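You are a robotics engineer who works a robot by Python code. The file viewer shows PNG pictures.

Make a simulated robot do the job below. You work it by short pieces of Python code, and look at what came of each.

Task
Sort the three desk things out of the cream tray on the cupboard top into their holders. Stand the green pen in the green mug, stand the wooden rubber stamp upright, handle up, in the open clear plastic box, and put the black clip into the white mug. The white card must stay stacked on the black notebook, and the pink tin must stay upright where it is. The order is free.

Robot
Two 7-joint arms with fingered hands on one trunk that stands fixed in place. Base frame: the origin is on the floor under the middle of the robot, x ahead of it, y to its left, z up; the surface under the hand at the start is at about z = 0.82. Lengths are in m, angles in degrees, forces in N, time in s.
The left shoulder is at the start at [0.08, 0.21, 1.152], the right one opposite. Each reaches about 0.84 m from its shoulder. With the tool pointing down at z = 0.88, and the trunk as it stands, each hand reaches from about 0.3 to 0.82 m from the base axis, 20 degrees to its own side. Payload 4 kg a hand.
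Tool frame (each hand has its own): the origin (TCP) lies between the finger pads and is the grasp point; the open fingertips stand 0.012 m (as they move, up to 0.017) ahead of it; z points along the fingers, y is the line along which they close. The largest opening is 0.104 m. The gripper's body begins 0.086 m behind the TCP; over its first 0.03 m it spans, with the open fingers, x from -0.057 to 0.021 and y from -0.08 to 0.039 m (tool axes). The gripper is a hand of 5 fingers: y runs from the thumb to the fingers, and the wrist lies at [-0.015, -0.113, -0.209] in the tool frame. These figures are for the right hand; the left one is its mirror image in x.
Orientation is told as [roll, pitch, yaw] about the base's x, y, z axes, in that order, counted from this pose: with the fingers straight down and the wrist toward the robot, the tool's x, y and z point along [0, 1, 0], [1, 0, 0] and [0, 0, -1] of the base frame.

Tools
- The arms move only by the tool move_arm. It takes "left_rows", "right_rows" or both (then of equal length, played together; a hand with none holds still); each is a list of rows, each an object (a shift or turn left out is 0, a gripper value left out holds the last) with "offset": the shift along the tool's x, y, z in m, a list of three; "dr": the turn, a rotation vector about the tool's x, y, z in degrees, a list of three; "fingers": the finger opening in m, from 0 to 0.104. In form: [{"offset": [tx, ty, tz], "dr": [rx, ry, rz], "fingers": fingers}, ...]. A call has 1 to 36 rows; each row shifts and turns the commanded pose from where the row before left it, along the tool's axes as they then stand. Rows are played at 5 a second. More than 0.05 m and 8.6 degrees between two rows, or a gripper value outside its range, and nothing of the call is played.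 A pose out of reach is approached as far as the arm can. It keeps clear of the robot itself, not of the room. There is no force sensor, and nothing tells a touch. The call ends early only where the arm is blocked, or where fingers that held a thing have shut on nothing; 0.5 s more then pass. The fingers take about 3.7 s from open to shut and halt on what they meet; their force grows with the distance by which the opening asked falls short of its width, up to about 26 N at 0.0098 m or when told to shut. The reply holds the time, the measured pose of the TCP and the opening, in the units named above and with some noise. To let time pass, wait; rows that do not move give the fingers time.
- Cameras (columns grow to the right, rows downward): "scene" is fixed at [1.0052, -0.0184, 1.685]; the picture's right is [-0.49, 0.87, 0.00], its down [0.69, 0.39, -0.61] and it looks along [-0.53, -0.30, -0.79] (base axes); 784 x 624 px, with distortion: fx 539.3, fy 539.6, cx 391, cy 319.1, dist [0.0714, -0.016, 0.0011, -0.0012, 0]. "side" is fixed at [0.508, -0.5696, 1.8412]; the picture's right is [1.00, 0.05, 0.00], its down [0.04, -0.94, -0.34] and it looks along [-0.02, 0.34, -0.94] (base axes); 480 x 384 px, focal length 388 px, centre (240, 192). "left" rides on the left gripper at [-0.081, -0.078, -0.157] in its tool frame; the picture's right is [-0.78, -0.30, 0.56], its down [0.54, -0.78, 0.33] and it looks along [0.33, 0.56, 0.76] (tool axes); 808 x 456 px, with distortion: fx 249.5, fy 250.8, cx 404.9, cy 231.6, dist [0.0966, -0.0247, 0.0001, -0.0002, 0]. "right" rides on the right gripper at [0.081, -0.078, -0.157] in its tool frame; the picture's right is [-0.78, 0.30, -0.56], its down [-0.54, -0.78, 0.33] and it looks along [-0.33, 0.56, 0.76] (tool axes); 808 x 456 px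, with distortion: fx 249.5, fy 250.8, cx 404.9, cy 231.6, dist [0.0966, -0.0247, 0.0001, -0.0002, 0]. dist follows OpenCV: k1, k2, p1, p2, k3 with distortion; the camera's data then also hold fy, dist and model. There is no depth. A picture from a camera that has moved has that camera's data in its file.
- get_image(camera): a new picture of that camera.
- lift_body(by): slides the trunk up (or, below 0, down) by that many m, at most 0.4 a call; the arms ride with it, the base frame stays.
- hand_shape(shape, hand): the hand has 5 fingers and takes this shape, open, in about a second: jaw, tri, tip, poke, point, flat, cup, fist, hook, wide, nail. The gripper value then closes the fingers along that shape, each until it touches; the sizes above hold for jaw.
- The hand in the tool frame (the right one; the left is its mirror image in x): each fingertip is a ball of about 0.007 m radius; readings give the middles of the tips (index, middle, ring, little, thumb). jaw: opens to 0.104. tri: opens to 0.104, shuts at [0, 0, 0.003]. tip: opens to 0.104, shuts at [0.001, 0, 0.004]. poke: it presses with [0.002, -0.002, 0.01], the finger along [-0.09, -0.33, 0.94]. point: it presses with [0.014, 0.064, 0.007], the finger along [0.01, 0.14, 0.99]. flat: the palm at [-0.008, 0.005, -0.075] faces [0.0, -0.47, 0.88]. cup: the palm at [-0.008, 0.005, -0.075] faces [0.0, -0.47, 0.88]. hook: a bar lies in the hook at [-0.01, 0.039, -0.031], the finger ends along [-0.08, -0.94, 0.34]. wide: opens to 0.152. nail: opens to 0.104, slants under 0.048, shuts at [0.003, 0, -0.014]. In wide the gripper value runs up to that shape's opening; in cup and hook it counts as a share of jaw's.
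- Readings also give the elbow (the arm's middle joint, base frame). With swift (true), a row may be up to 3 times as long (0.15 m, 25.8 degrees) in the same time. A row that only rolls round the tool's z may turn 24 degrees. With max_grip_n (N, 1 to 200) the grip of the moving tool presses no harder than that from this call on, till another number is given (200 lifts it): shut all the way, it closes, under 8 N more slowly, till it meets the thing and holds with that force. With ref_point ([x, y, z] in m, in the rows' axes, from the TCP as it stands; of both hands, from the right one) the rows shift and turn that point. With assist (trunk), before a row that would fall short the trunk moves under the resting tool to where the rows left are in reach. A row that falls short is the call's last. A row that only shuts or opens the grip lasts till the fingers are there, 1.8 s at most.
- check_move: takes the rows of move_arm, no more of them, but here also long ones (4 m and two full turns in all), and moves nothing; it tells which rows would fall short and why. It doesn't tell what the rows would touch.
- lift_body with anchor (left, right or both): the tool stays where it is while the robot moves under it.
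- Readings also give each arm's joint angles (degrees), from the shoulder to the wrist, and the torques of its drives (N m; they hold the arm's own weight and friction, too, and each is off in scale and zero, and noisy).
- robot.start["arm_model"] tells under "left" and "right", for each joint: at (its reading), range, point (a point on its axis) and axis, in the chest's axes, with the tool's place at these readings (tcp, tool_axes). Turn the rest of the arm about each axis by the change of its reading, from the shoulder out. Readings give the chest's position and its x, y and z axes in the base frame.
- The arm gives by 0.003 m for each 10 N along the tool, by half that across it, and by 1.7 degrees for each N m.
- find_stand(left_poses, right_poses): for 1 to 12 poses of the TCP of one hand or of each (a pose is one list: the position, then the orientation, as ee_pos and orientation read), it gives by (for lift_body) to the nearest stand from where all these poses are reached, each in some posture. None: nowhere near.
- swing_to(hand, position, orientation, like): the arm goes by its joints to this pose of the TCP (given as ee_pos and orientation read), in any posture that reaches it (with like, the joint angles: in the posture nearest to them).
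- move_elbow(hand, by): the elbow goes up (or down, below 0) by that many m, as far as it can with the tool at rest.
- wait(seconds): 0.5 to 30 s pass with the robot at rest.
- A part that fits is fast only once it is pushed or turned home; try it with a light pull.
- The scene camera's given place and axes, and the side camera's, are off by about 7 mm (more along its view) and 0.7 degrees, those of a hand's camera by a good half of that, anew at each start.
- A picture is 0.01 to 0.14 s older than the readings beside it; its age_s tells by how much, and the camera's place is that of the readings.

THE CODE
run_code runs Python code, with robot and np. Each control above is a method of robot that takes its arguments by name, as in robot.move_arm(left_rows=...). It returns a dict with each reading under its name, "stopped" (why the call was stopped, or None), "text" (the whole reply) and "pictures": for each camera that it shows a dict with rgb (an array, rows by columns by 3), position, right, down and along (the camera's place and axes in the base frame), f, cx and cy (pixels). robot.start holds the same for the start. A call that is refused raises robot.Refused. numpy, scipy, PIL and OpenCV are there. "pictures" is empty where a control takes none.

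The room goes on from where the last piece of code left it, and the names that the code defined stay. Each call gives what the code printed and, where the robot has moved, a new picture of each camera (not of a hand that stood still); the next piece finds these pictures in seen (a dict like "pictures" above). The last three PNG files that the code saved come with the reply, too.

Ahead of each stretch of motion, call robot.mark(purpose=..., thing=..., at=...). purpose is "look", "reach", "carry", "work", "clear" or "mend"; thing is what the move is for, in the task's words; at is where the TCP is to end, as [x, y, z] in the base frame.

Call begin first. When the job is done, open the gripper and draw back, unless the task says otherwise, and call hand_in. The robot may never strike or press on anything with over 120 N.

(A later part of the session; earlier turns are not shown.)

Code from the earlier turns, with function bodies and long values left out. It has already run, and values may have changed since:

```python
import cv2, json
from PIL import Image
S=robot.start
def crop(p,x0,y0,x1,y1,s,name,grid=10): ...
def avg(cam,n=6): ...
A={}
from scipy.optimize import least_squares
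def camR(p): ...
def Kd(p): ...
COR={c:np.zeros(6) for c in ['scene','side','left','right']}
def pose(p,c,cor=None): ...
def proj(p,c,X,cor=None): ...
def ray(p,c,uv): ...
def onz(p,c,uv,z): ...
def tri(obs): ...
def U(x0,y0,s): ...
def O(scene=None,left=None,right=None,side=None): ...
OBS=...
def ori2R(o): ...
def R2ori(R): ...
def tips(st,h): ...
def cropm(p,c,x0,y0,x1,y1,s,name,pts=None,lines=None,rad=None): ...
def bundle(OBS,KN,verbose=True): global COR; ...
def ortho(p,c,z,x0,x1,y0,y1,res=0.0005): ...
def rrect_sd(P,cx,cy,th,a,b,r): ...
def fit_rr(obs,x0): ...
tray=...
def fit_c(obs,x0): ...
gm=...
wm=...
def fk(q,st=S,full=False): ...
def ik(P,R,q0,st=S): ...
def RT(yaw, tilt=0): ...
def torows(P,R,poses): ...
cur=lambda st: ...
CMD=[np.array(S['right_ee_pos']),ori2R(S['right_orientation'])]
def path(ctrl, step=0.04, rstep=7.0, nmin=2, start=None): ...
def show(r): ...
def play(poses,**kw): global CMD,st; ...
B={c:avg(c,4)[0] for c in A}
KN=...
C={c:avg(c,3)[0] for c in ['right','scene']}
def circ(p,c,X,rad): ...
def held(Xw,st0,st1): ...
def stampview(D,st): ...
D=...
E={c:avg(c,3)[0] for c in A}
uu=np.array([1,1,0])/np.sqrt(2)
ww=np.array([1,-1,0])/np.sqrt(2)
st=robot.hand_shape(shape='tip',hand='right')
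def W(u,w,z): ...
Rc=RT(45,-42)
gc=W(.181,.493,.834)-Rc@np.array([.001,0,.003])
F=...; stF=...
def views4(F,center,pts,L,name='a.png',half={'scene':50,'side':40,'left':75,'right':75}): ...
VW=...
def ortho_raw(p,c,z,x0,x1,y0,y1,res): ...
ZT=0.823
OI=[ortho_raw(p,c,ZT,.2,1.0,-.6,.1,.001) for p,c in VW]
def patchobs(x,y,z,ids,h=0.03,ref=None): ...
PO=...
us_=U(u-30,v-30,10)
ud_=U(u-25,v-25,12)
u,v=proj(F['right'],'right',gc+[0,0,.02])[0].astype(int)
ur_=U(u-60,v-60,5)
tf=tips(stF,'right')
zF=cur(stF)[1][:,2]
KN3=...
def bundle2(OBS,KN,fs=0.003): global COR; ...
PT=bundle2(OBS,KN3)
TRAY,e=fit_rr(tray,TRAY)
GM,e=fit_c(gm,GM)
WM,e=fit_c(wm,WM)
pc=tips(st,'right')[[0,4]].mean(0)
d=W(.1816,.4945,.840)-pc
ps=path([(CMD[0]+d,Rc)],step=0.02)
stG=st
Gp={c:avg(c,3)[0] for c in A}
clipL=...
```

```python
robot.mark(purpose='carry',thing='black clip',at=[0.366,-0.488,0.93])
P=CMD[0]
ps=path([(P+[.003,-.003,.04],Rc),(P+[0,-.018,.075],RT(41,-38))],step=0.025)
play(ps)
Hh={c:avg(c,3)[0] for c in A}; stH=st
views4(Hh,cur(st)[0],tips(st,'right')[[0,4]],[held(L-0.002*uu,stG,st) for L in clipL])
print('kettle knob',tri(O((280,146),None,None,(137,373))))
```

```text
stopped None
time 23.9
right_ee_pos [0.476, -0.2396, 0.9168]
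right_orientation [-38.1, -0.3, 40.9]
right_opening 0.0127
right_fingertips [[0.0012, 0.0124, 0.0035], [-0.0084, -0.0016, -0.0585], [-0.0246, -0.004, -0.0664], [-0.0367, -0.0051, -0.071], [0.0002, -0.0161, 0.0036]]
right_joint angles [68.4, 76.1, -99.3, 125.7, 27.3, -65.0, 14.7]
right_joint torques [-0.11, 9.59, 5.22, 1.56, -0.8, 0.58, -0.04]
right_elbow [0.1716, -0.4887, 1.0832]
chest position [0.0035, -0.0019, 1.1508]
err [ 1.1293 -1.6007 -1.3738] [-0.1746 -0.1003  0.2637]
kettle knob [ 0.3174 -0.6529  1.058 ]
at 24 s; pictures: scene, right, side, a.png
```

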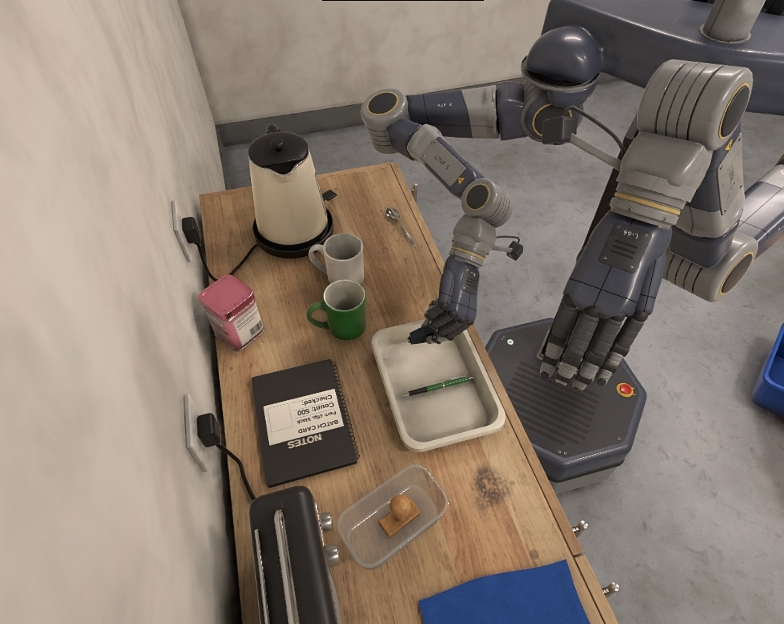

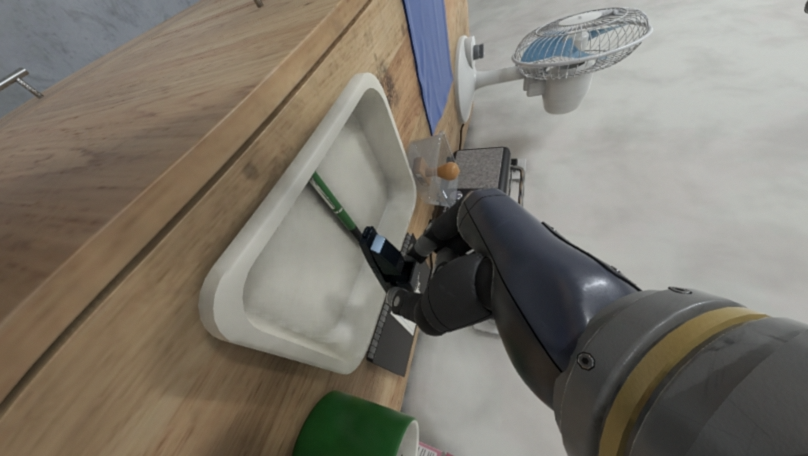

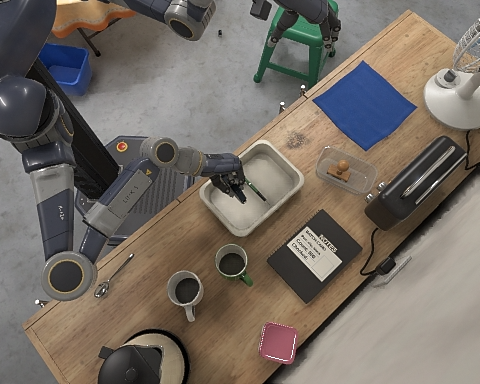

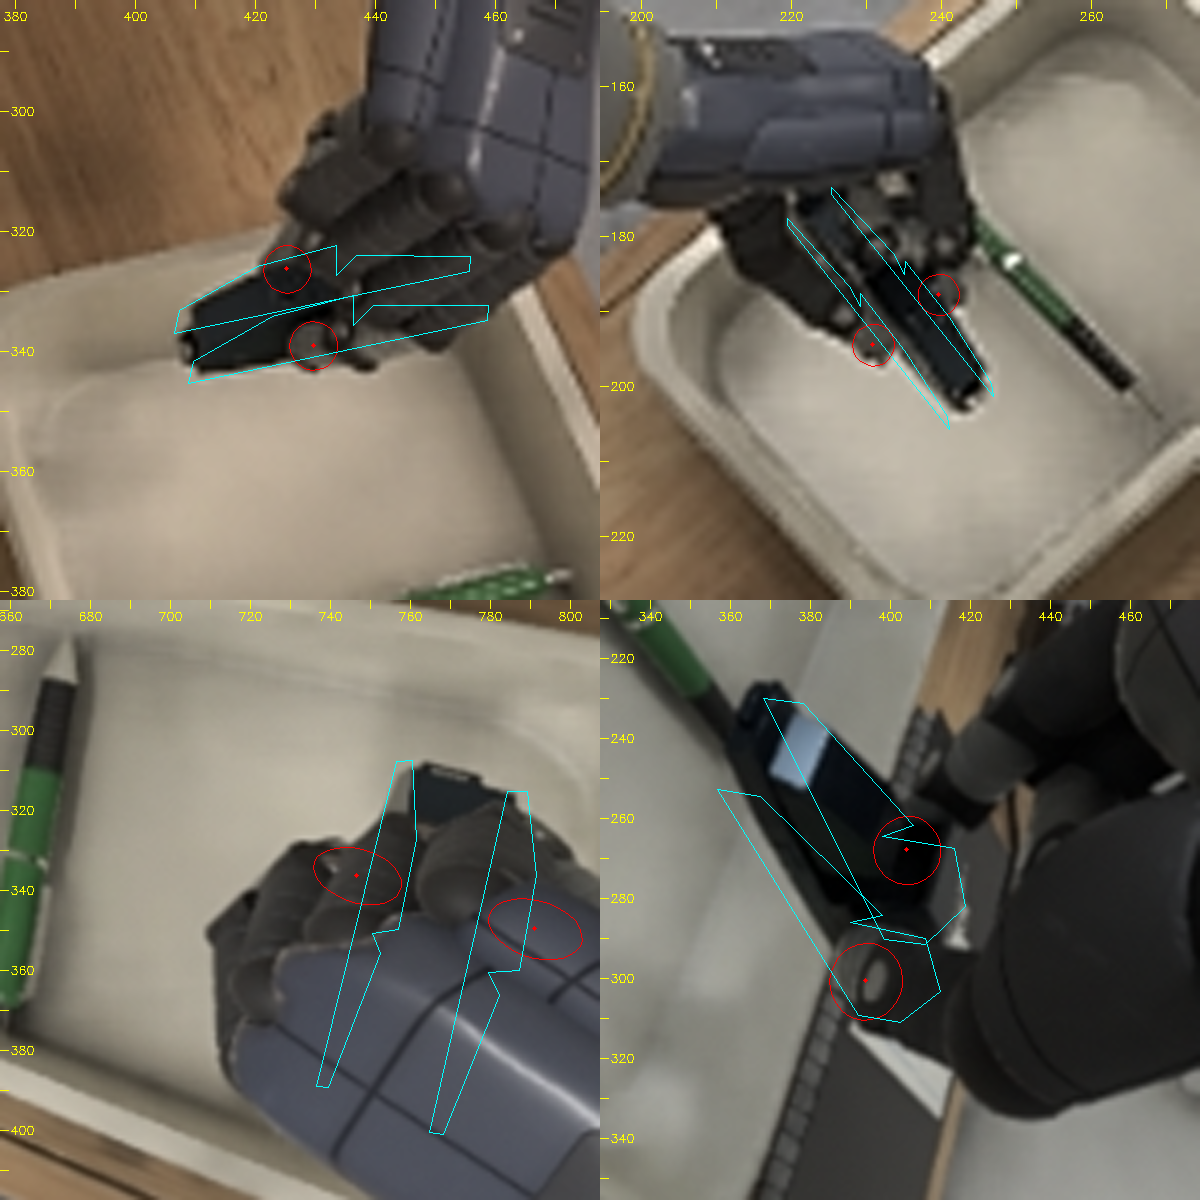

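```python
def ring(c,r,z): th=np.linspace(0,2*np.pi,40); return np.c_[c[0]+r*np.cos(th),c[1]+r*np.sin(th),np.full(40,z)]
KC=np.array([.317,-.653]); KL=[ring(KC,.088,.835),ring(KC,.076,.86),ring(KC,.056,1.04)]
a=cropm(Hh['scene'],'scene',220,110,390,300,4,'a.png',None,KL+[ring(WM,.04,.917)])
b=cropm(Hh['side'],'side',70,194,240,384,4,'a.png',None,KL+[ring(WM,.04,.917)])
Image.fromarray(np.hstack([a,b])).save('a.png')
cropm(A['right'],'right',330,280,580,456,4,'b.png',None,KL+[ring(WM,.04,.917)])
for yaw in (-60,-70,-80,-90):
  for phi in (30,38):
    Rm=RT(yaw,phi); Pm=np.array([WM[0],WM[1],.93])
    ps=path([([.44,-.33,1.01],RT(yaw/2+15,-8)),(Pm+[0,0,.085],Rm),(Pm+[0,0,.05],Rm)],step=.035,rstep=8)
    r=robot.check_move(right_rows=torows(*CMD,ps+[[Pm,Rm]]))
    q=np.array(st['right_joint angles'])
    for p in ps[::2]+[[Pm,Rm]]: q,e=ik(p[0],p[1],q)
    print(yaw,phi,len(ps),r['text'][:200].split('\nright finger')[0],q.round(0),round(e,1),fk(q,S,True)[2][[3,5]].ravel())
```

```text
-60 30 18 every row is in reach [107.  33. -55. 118.  39. -86.  41.] 0.0 [ 0.0196 -0.3497  0.892   0.21   -0.4465  1.1038]
-60 38 18 every row is in reach [107.  25. -48. 117.  43. -83.  35.] 0.0 [ 0.0318 -0.315   0.8736  0.19   -0.458   1.0857]
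-70 30 19 every row is in reach [107.  32. -60. 122.  29. -87.  54.] 0.0 [ 0.0193 -0.3476  0.8909  0.2192 -0.4196  1.1038]
-70 38 19 every row is in reach [107.  21. -52. 122.  31. -83.  45.] 0.0 [ 0.036  -0.2985  0.8672  0.1976 -0.4274  1.0857]
-80 30 20 every row is in reach [107.  35. -68. 124.  19. -89.  70.] 0.0 [ 0.0136 -0.3622  0.9007  0.233  -0.3946  1.1038]
-80 38 20 every row is in reach [107.  20. -58. 126.  18. -83.  57.] 0.0 [ 0.037  -0.2909  0.8648  0.2103 -0.3986  1.0857]
-90 30 21 every row is in reach [104.  40. -74. 125.  12. -95.  87.] 0.0 [ 0.0151 -0.3878  0.9178  0.251  -0.3725  1.1038]
-90 38 21 every row is in reach [107.  21. -67. 127.   5. -86.  73.] 0.0 [ 0.0324 -0.301   0.8686  0.2279 -0.3725  1.0857]
at 24 s; pictures: scene, side, a.png, b.png
```

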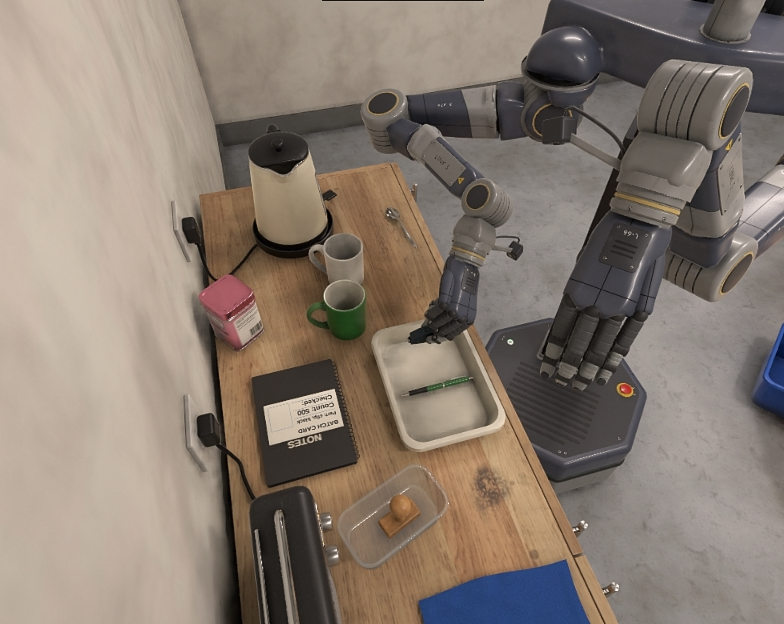

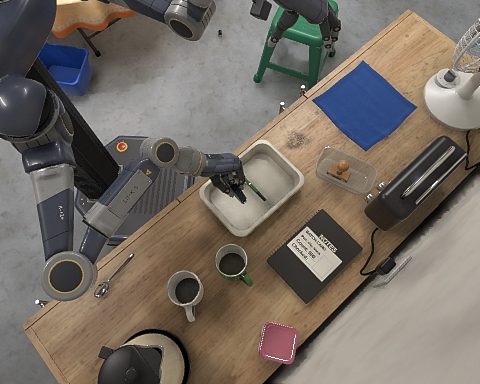

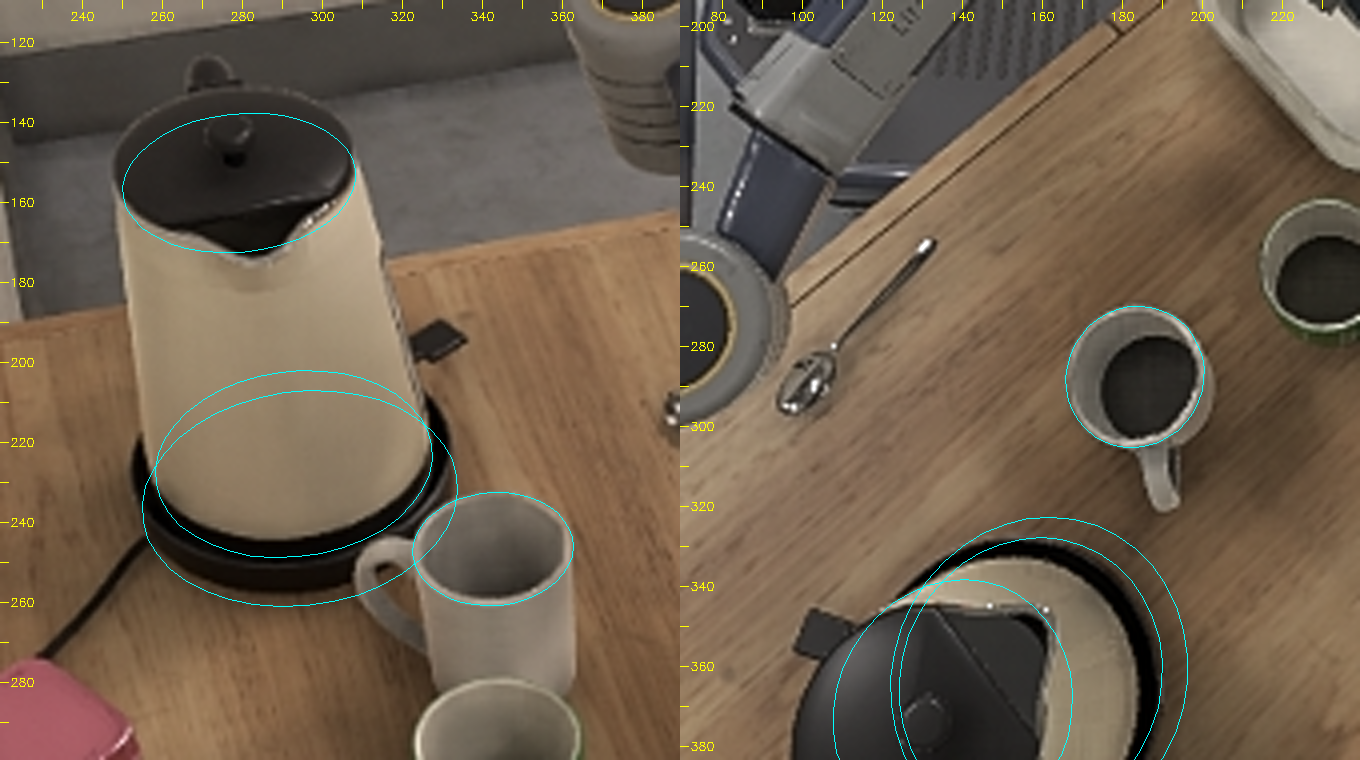

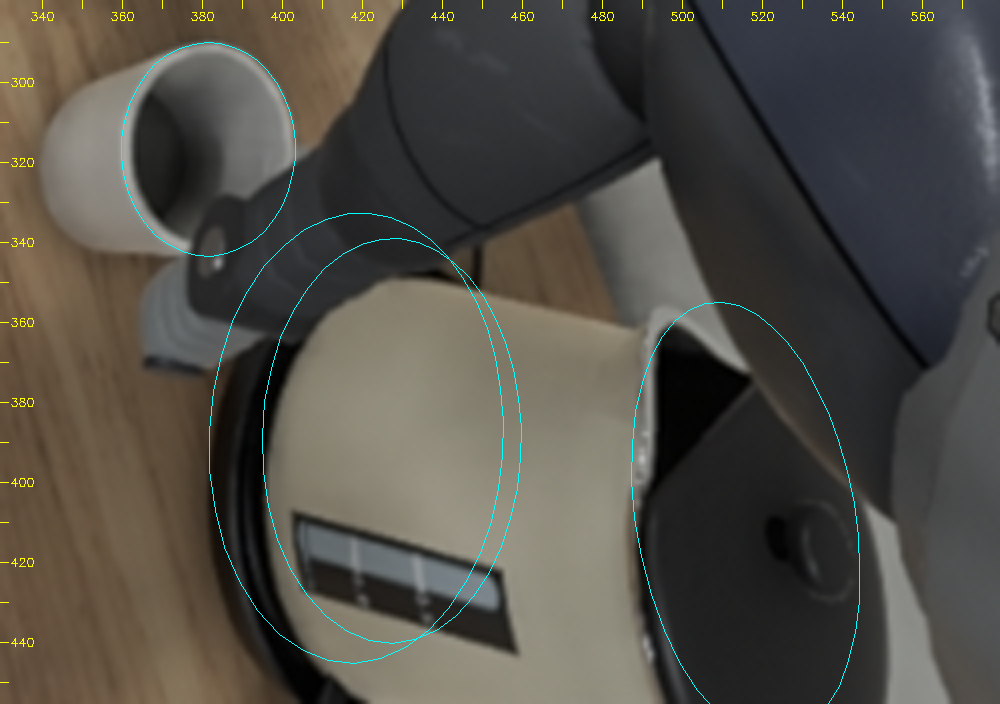

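```python
PG,RG=cur(stG); clipT=(np.vstack(clipL)-0.002*uu-PG)@RG
Rm=RT(-68,33); cw=clipT@Rm.T; R0m=RT(-68,0); h=cw@R0m
print(h.min(0),h.max(0))
mid=R0m@np.r_[(h.min(0)+h.max(0))[:2]/2,0]
Pm=np.array([WM[0],WM[1],.93])-mid; print(Pm)
ps=path([([.45,-.31,1.005],RT(0,-12)),(Pm+[0,0,.085],Rm),(Pm+[0,0,.045],Rm)],step=.035,rstep=8)
for p in ps: print(p[0],R2ori(p[1]).round(0),round((p[0]+clipT@p[1].T)[:,2].min(),3))
r=robot.check_move(right_rows=torows(*CMD,ps+[[Pm,Rm]])); print(r['text'])
if r['text'].startswith('every'):
    robot.mark(purpose='carry',thing='black clip',at=Pm.tolist())
    play(ps)
    I={c:avg(c,3)[0] for c in A}; stI=st
    views4(I,cur(st)[0]-[0,0,.02],tips(st,'right')[[0,4]],[held(L-0.002*uu,stG,st) for L in clipL]+[ring(WM,.038,WM[2])])
```

```text
[-0.0117 -0.0111 -0.0486] [0.0292 0.0077 0.0413]
[ 0.3611 -0.4908  0.93  ]
[ 0.4733 -0.2425  0.9235] [-36.  -1.  38.] 0.904
[ 0.47   -0.2519  0.934 ] [-33.  -2.  33.] 0.912
[ 0.4655 -0.264   0.9463] [-29.  -3.  27.] 0.922
[ 0.4606 -0.2767  0.9578] [-25.  -4.  20.] 0.931
[ 0.4554 -0.2899  0.9683] [-21.  -5.  14.] 0.939
[ 0.4497 -0.3036  0.9779] [-17.  -6.   7.] 0.946
[ 0.4437 -0.318   0.9864] [-12.  -6.   1.] 0.953
[ 0.4372 -0.3328  0.9937] [-8. -7. -6.] 0.958
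[ 0.4303 -0.3482  0.9998] [ -4.  -7. -13.] 0.962
[ 0.423  -0.364   1.0045] [  1.  -8. -19.] 0.966
[ 0.4153 -0.3803  1.0078] [  5.  -8. -26.] 0.968
[ 0.4072 -0.397   1.0098] [ 10.  -8. -33.] 0.969
[ 0.3989 -0.4138  1.0105] [ 14.  -8. -39.] 0.969
[ 0.3906 -0.4307  1.0103] [ 19.  -7. -46.] 0.968
[ 0.3823 -0.4476  1.0088] [ 23.  -6. -52.] 0.966
[ 0.374  -0.4645  1.0051] [ 27.  -4. -58.] 0.963
[ 0.3665 -0.4797  0.9975] [ 31.  -2. -64.] 0.956
[ 0.3618 -0.4892  0.9847] [ 33.  -0. -67.] 0.943
[ 0.3611 -0.4908  0.975 ] [ 33.   0. -68.] 0.934
every row is in reach
right fingertips at the last pose, as now bent (base frame): [[0.369, -0.501, 0.926], [0.325, -0.504, 0.974], [0.307, -0.509, 0.97], [0.295, -0.513, 0.968], [0.357, -0.476, 0.926]]
stopped None
time 28.1
right_ee_pos [0.3622, -0.4909, 0.9733]
right_orientation [33.0, 0.2, -68.2]
right_opening 0.0114
right_fingertips [[0.0012, 0.0124, 0.0035], [-0.0084, -0.0016, -0.0585], [-0.0246, -0.004, -0.0664], [-0.0367, -0.0051, -0.071], [0.0017, -0.0153, 0.0037]]
right_joint angles [98.4, 33.9, -42.9, 122.7, 35.8, -94.4, 49.6]
right_joint torques [-0.28, 8.63, 1.69, 3.17, -0.1, 1.02, -0.04]
right_elbow [0.0463, -0.3611, 0.8933]
chest position [0.0029, -0.002, 1.1509]
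err [ 1.1318 -0.1055 -1.7   ] [0.0588 0.0003 0.2767]
at 28 s; pictures: scene, right, side, a.png
```

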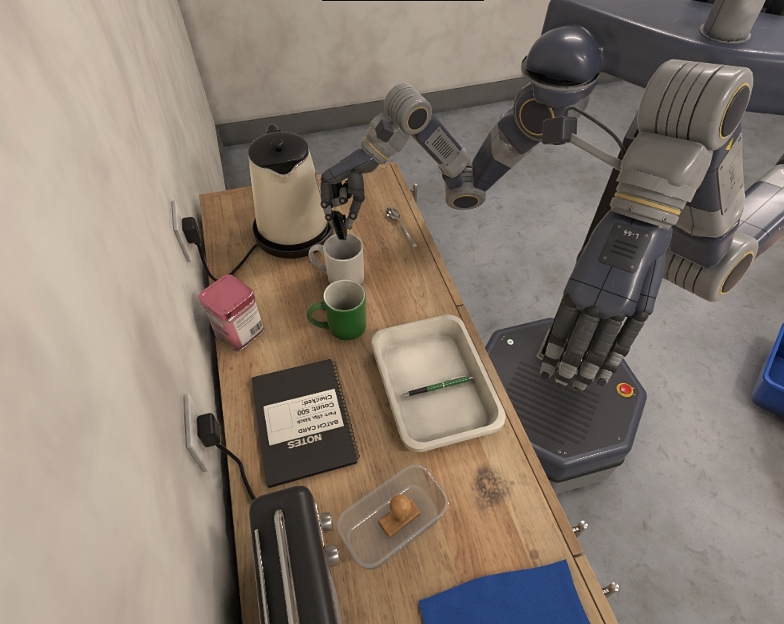

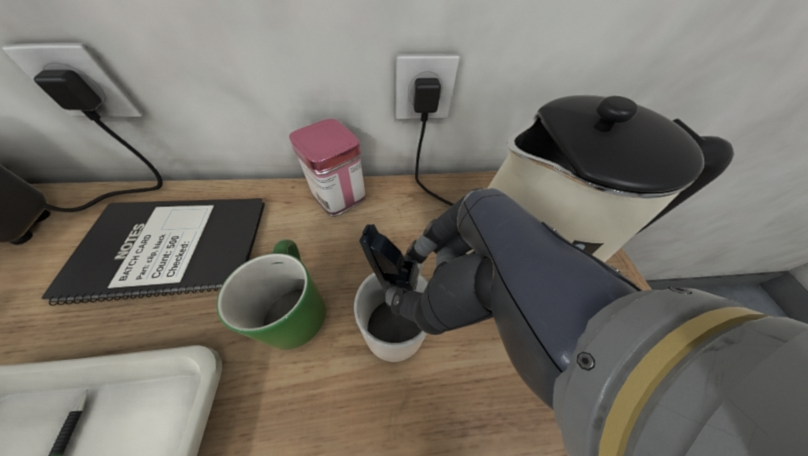

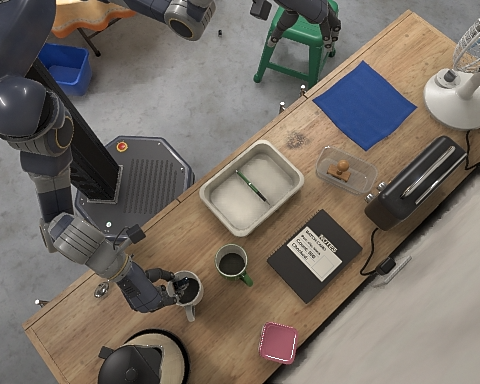

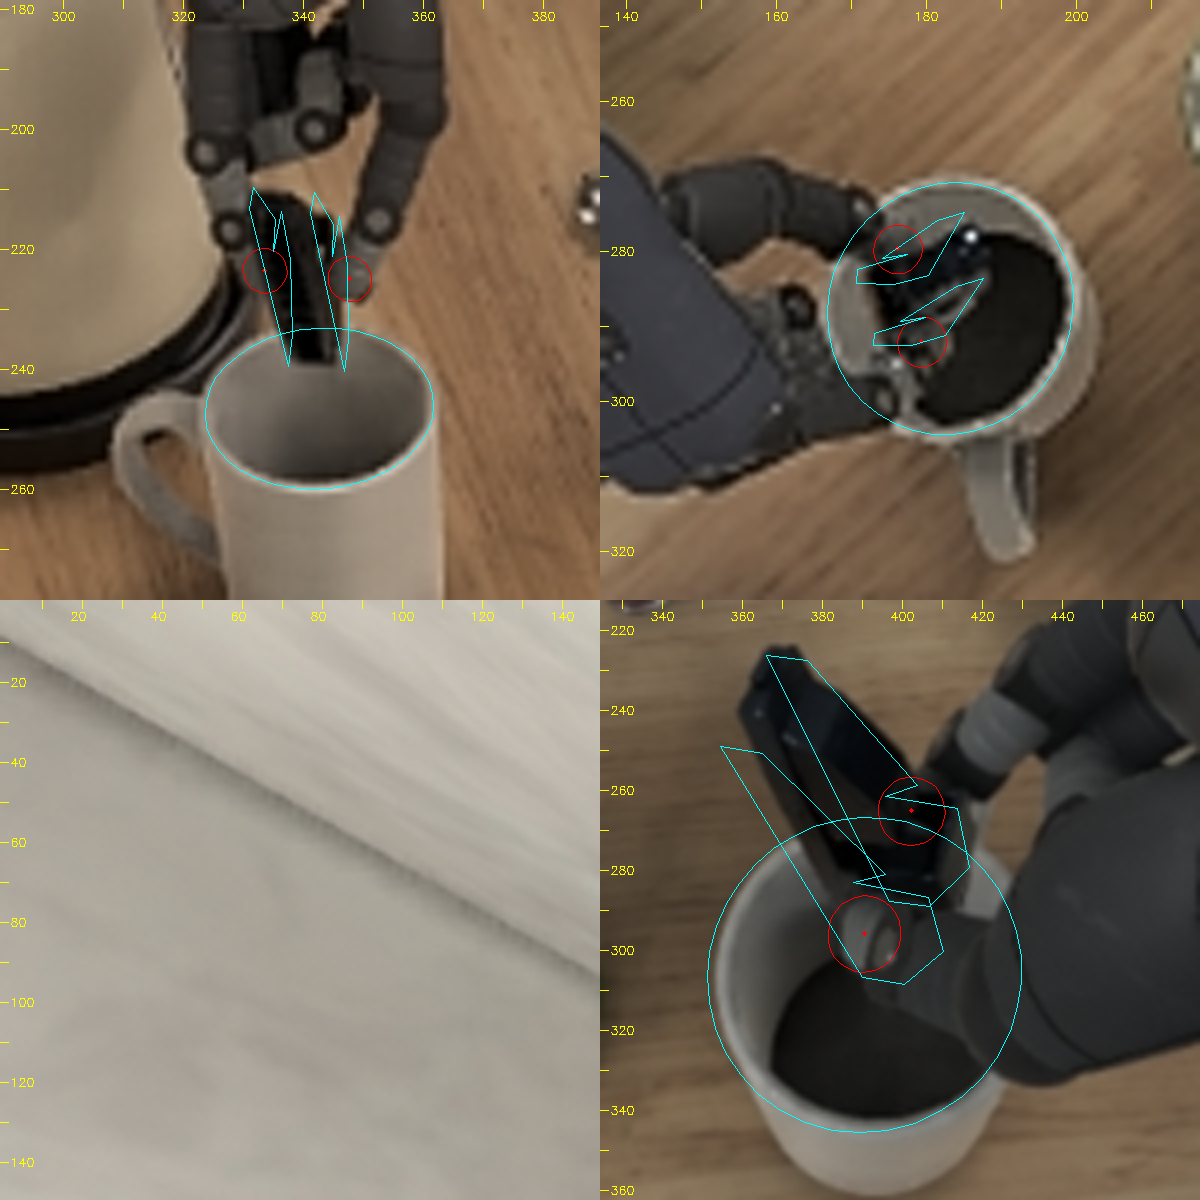

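```python
d=np.array([.3635,-.4895,.925])-cur(st)[0]
ps=path([(CMD[0]+d,Rm)],step=.022)
play(ps)
J={c:avg(c,2)[0] for c in A}
views4(J,cur(st)[0]-[0,0,.0],tips(st,'right')[[0,4]],[ring(WM,.038,WM[2])],'b.png')
if not st['stopped'] and np.linalg.norm(cur(st)[0]-[.3635,-.4895,.925])<.006:
    robot.mark(purpose='clear',thing='black clip',at=(CMD[0]+[.004,.012,.06]).tolist())
    ps=[[CMD[0],Rm,0.034]]+path([(CMD[0]+[0,0,.04],Rm),(CMD[0]+[.004,.012,.06],RT(-63,30))],step=.025)
    play(ps)
J={c:avg(c,3)[0] for c in A}
views4(J,np.r_[WM[:2],.92],None,[ring(WM,.038,WM[2])])
```

```text
stopped None
time 29.5
right_ee_pos [0.3636, -0.4899, 0.9249]
right_orientation [33.0, 0.2, -68.2]
right_opening 0.0114
right_fingertips [[0.0012, 0.0124, 0.0035], [-0.0084, -0.0016, -0.0585], [-0.0246, -0.004, -0.0664], [-0.0367, -0.0051, -0.071], [0.0017, -0.0153, 0.0037]]
right_joint angles [89.9, 18.9, -32.3, 121.4, 26.5, -89.8, 36.3]
right_joint torques [-0.34, 6.11, 1.41, 4.37, 0.1, 1.1, -0.09]
right_elbow [0.0687, -0.2898, 0.8623]
chest position [0.003, -0.002, 1.1511]
err [ 1.2318 -0.5055 -1.8   ] [0.0588 0.0003 0.2767]
stopped None
time 32.2
right_ee_pos [0.3657, -0.4796, 0.9854]
right_orientation [30.2, -0.1, -63.2]
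right_opening 0.0321
right_fingertips [[0.0, 0.0238, 0.0042], [-0.0091, -0.0037, -0.0467], [-0.0251, -0.0069, -0.0562], [-0.0361, -0.0083, -0.0621], [-0.0003, -0.0257, 0.0029]]
right_joint angles [85.2, 34.2, -29.2, 122.6, 34.1, -102.7, 42.7]
right_joint torques [0.57, 8.03, 1.33, 2.44, 0.06, 1.11, -0.09]
right_elbow [0.0821, -0.3631, 0.8951]
chest position [0.003, -0.0021, 1.151]
err [-0.6682 -2.2055 -1.3   ] [-0.1868  0.1998  0.1229]
at 32 s; pictures: scene, right, side, b.png, a.png
```

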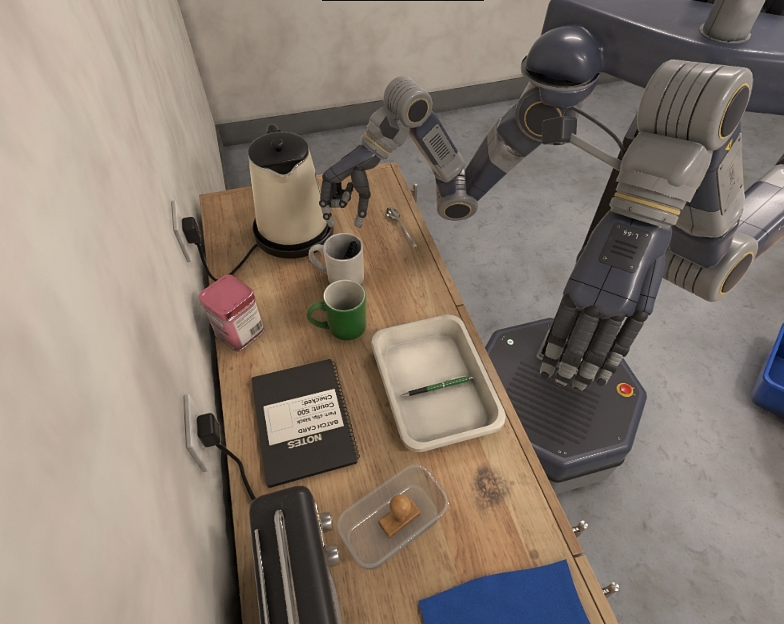

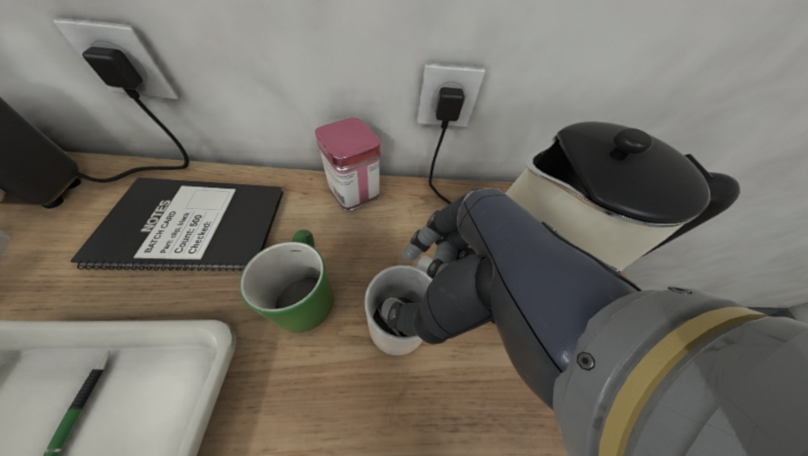

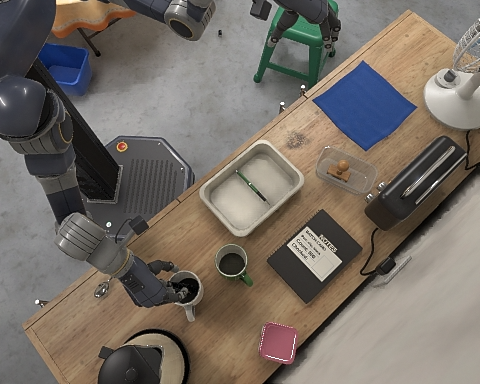

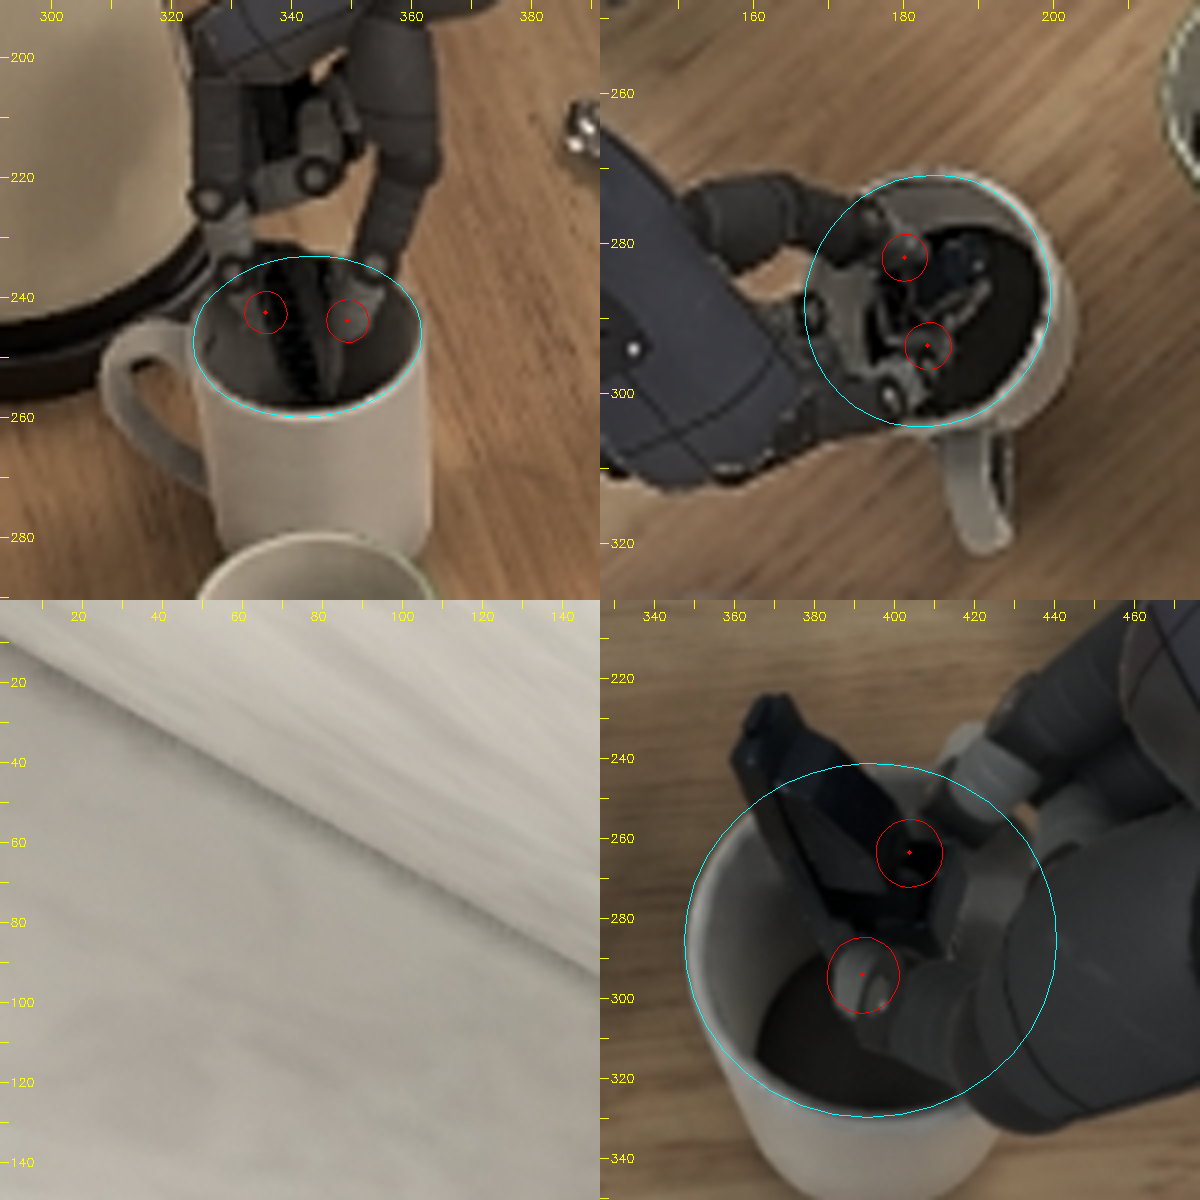

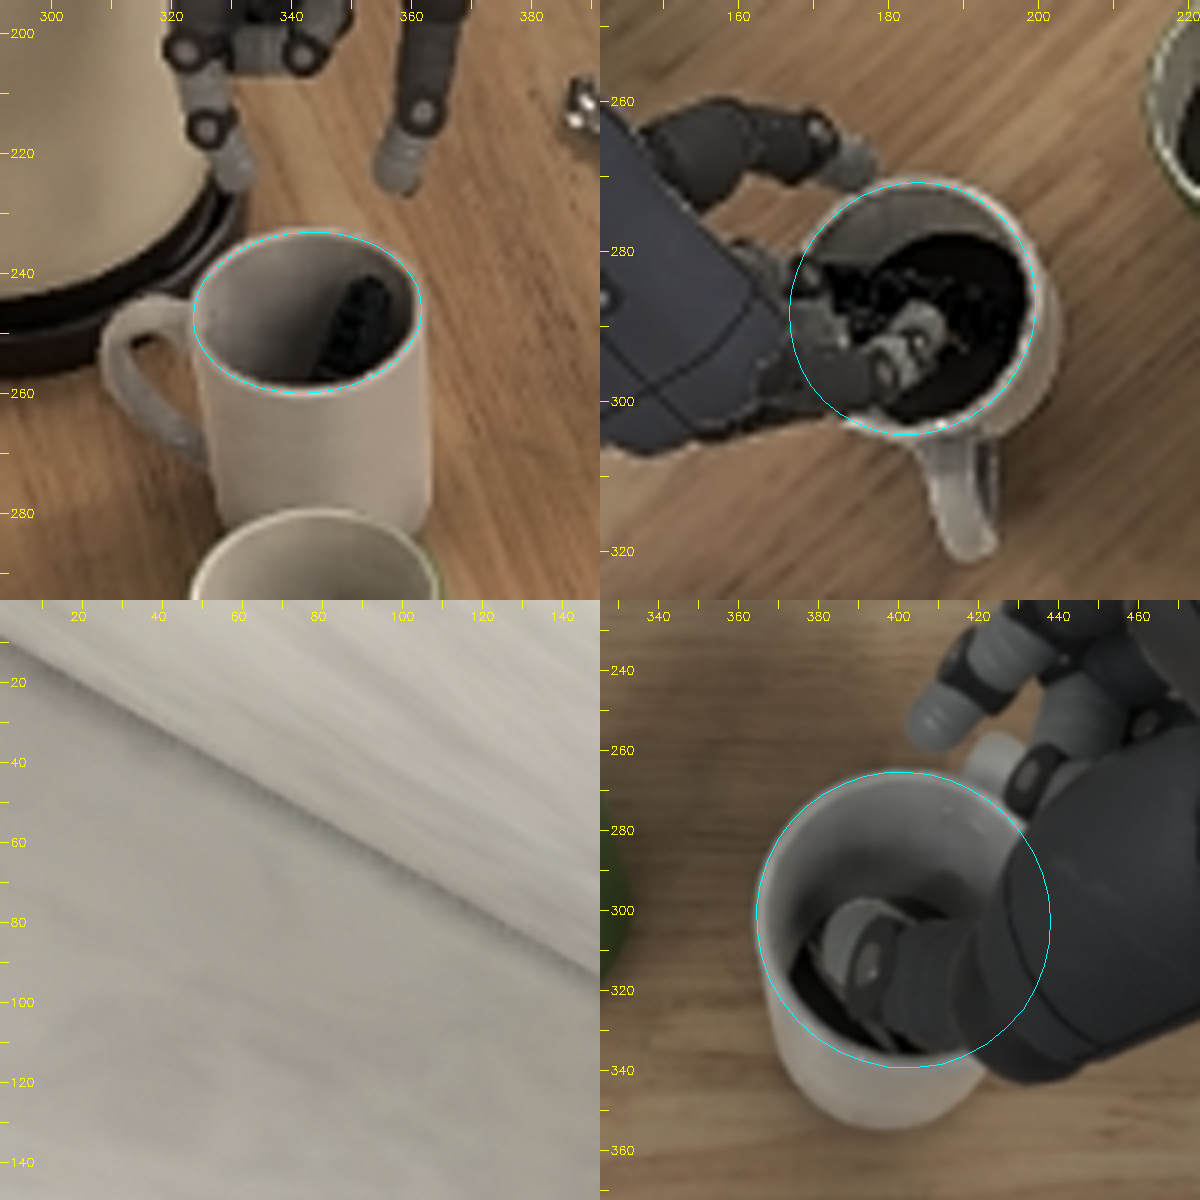

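```python
Rp=RT(45,-40); gp=W(.2271,.499,.8322)-Rp@np.array([.0007,-.001,.0036]); print(gp)
CMD[0]=CMD[0]+np.array([.0008,-.0005,-.001])
robot.mark(purpose='reach',thing='green pen',at=gp.tolist())
ps=path([([.42,-.35,1.0],RT(-15,0)),(gp+[0,-.005,.10],Rp),(gp+[0,0,.035],Rp)],step=.035,rstep=8)
ps[0][2]=0.027
r=robot.check_move(right_rows=torows(*CMD,ps+[[gp,Rp]])); print(r['text'])
print(np.array([p[0] for p in ps]))
if r['text'].startswith('every'):
    play(ps)
    K={c:avg(c,4)[0] for c in A}; stK=st
    views4(K,gp+[0,0,.015],tips(st,'right')[[0,4]],[[PT['pen_end'],PT['pen_tip']]],'a.png',{'scene':45,'side':30,'left':60,'right':60})
    t=tips(st,'right')[[0,4]];print(t@uu,t@ww,t[:,2])
```

```text
[ 0.5129 -0.1903  0.8354]
every row is in reach
right fingertips at the last pose, as now bent (base frame): [[0.532, -0.175, 0.832], [0.493, -0.176, 0.878], [0.495, -0.183, 0.895], [0.498, -0.187, 0.907], [0.495, -0.21, 0.834]]
[[ 0.3701 -0.4708  0.9865]
 [ 0.376  -0.4567  0.9878]
 [ 0.3836 -0.439   0.989 ]
 [ 0.3914 -0.4211  0.9898]
 [ 0.3994 -0.4033  0.9901]
 [ 0.4076 -0.3853  0.9897]
 [ 0.4161 -0.3673  0.9887]
 [ 0.4249 -0.3494  0.987 ]
 [ 0.4339 -0.3315  0.9843]
 [ 0.4432 -0.3137  0.9808]
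 [ 0.4528 -0.2962  0.9761]
 [ 0.4626 -0.2791  0.9703]
 [ 0.4725 -0.2625  0.9632]
 [ 0.4825 -0.2457  0.9542]
 [ 0.4925 -0.2287  0.9422]
 [ 0.5024 -0.2113  0.9247]
 [ 0.5102 -0.1969  0.8998]
 [ 0.5126 -0.1915  0.8805]
 [ 0.5129 -0.1903  0.8704]]
stopped None
time 36.4
right_ee_pos [0.5127, -0.1892, 0.871]
right_orientation [-39.8, -0.1, 45.1]
right_opening 0.0259
right_fingertips [[0.0001, 0.0207, 0.0042], [-0.0091, -0.0037, -0.0467], [-0.0247, -0.0064, -0.0556], [-0.0361, -0.0083, -0.0621], [0.0, -0.0214, 0.0031]]
right_joint angles [60.2, 45.2, -90.6, 115.5, 11.8, -68.8, -8.8]
right_joint torques [-0.04, 8.16, 3.66, 3.92, -0.66, 0.9, -0.06]
right_elbow [0.1664, -0.4051, 0.9368]
chest position [0.0034, -0.0016, 1.151]
err [-0.1802  1.0981  0.5923] [-0.1409  0.2001 -0.0126]
[0.2495 0.2074] [0.4989 0.4983] [0.8677 0.8686]
at 36 s; pictures: scene, right, side, a.png
```

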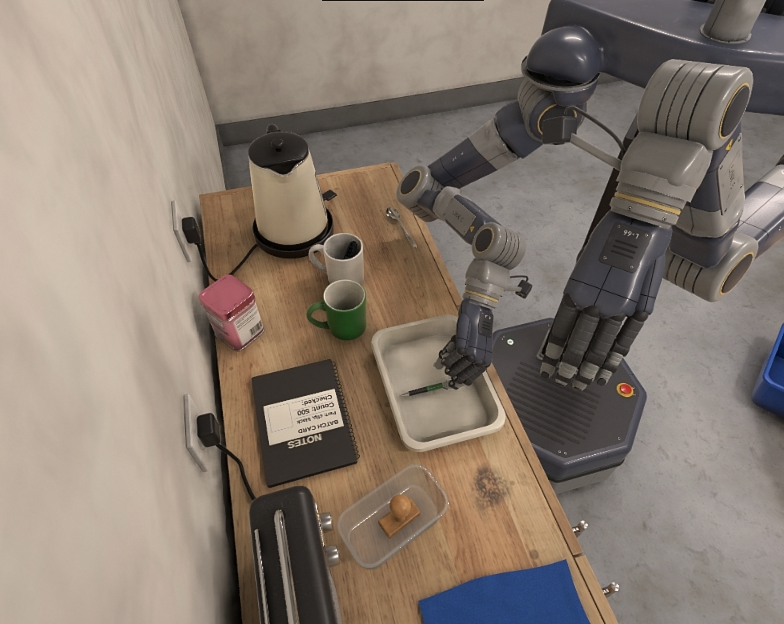

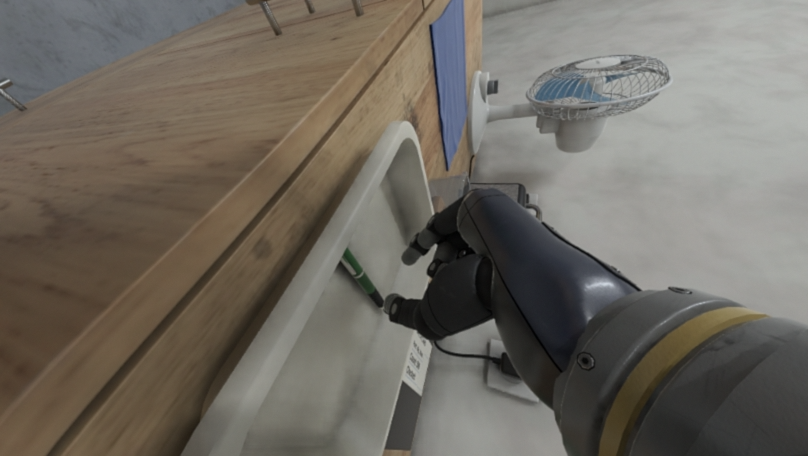

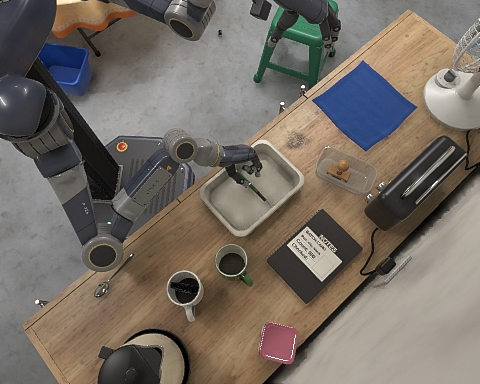

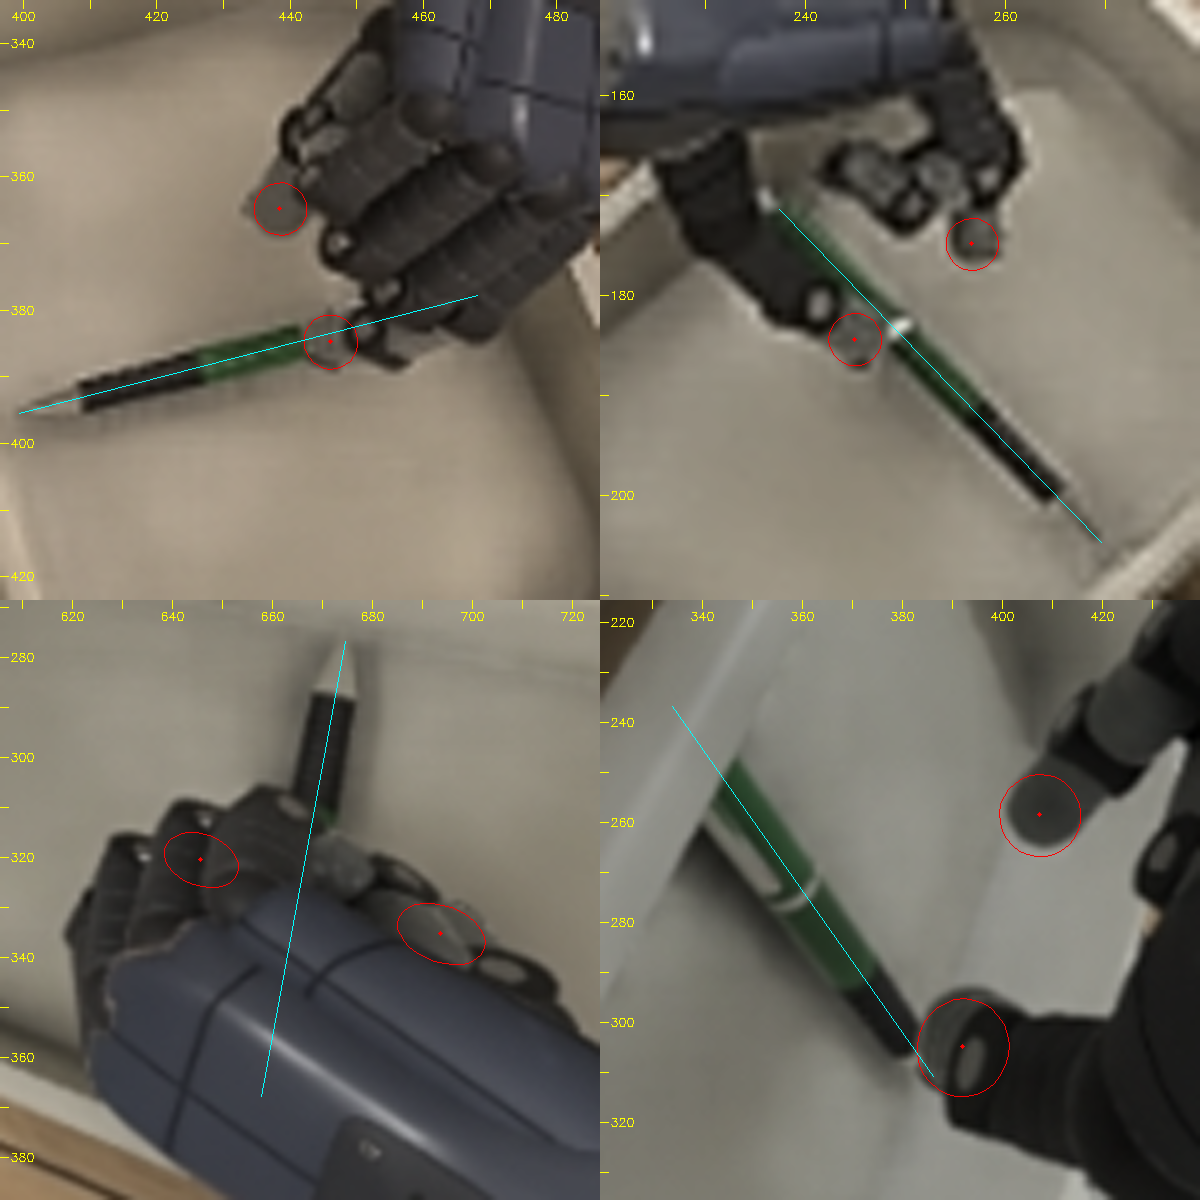

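```python
d=W(-.0005,.001,-.0364)
robot.mark(purpose='reach',thing='green pen',at=(cur(st)[0]+d).tolist())
ps=path([(CMD[0]+d,Rp)],step=0.016)
play(ps); t=tips(st,'right')[[0,4]];print(t@uu,t@ww,t[:,2])
if not st['stopped'] and t[:,2].mean()<0.8342:
    play([[CMD[0],Rp,0.0]],max_grip_n=9)
stL=st
Lp={c:avg(c,4)[0] for c in A}
views4(Lp,gp,tips(st,'right')[[0,4]],[[PT['pen_end'],PT['pen_tip']]],'a.png',{'scene':45,'side':30,'left':60,'right':60})
t=tips(st,'right')[[0,4]];print(t@uu,t@ww,t[:,2])
```

```text
stopped None
time 37.6
right_ee_pos [0.5129, -0.1906, 0.8357]
right_orientation [-39.8, -0.2, 45.1]
right_opening 0.0262
right_fingertips [[0.0001, 0.0207, 0.0042], [-0.0091, -0.0037, -0.0467], [-0.0247, -0.0064, -0.0556], [-0.0361, -0.0083, -0.0621], [0.0002, -0.0212, 0.0033]]
right_joint angles [64.9, 41.5, -96.7, 112.4, 7.1, -62.5, -8.9]
right_joint torques [-0.35, 6.32, 3.69, 4.52, -0.49, 0.62, -0.03]
right_elbow [0.1479, -0.3991, 0.9279]
chest position [0.0034, -0.0015, 1.151]
err [-0.3338  0.7588  1.6923] [-0.2176  0.2002  0.0516]
[0.2486 0.2067] [0.5    0.4994] [0.8325 0.833 ]
stopped None
time 39.3
right_ee_pos [0.5131, -0.1905, 0.8357]
right_orientation [-39.8, -0.2, 45.1]
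right_opening 0.0065
right_fingertips [[0.001, 0.0086, 0.0044], [-0.0087, -0.0043, -0.0523], [-0.0252, -0.0075, -0.0604], [-0.0361, -0.0075, -0.0659], [0.0, -0.0108, 0.0025]]
right_joint angles [64.7, 41.5, -96.6, 112.3, 7.2, -62.6, -8.9]
right_joint torques [-0.46, 6.52, 2.89, 4.2, -0.38, 0.61, 0.05]
right_elbow [0.1479, -0.3991, 0.9279]
chest position [0.0032, -0.0016, 1.151]
err [-0.1338  0.8588  1.6923] [-0.2176  0.2002  0.0516]
[0.2367 0.2173] [0.4996 0.4991] [0.8317 0.8337]
at 39 s; pictures: scene, right, side, a.png
```

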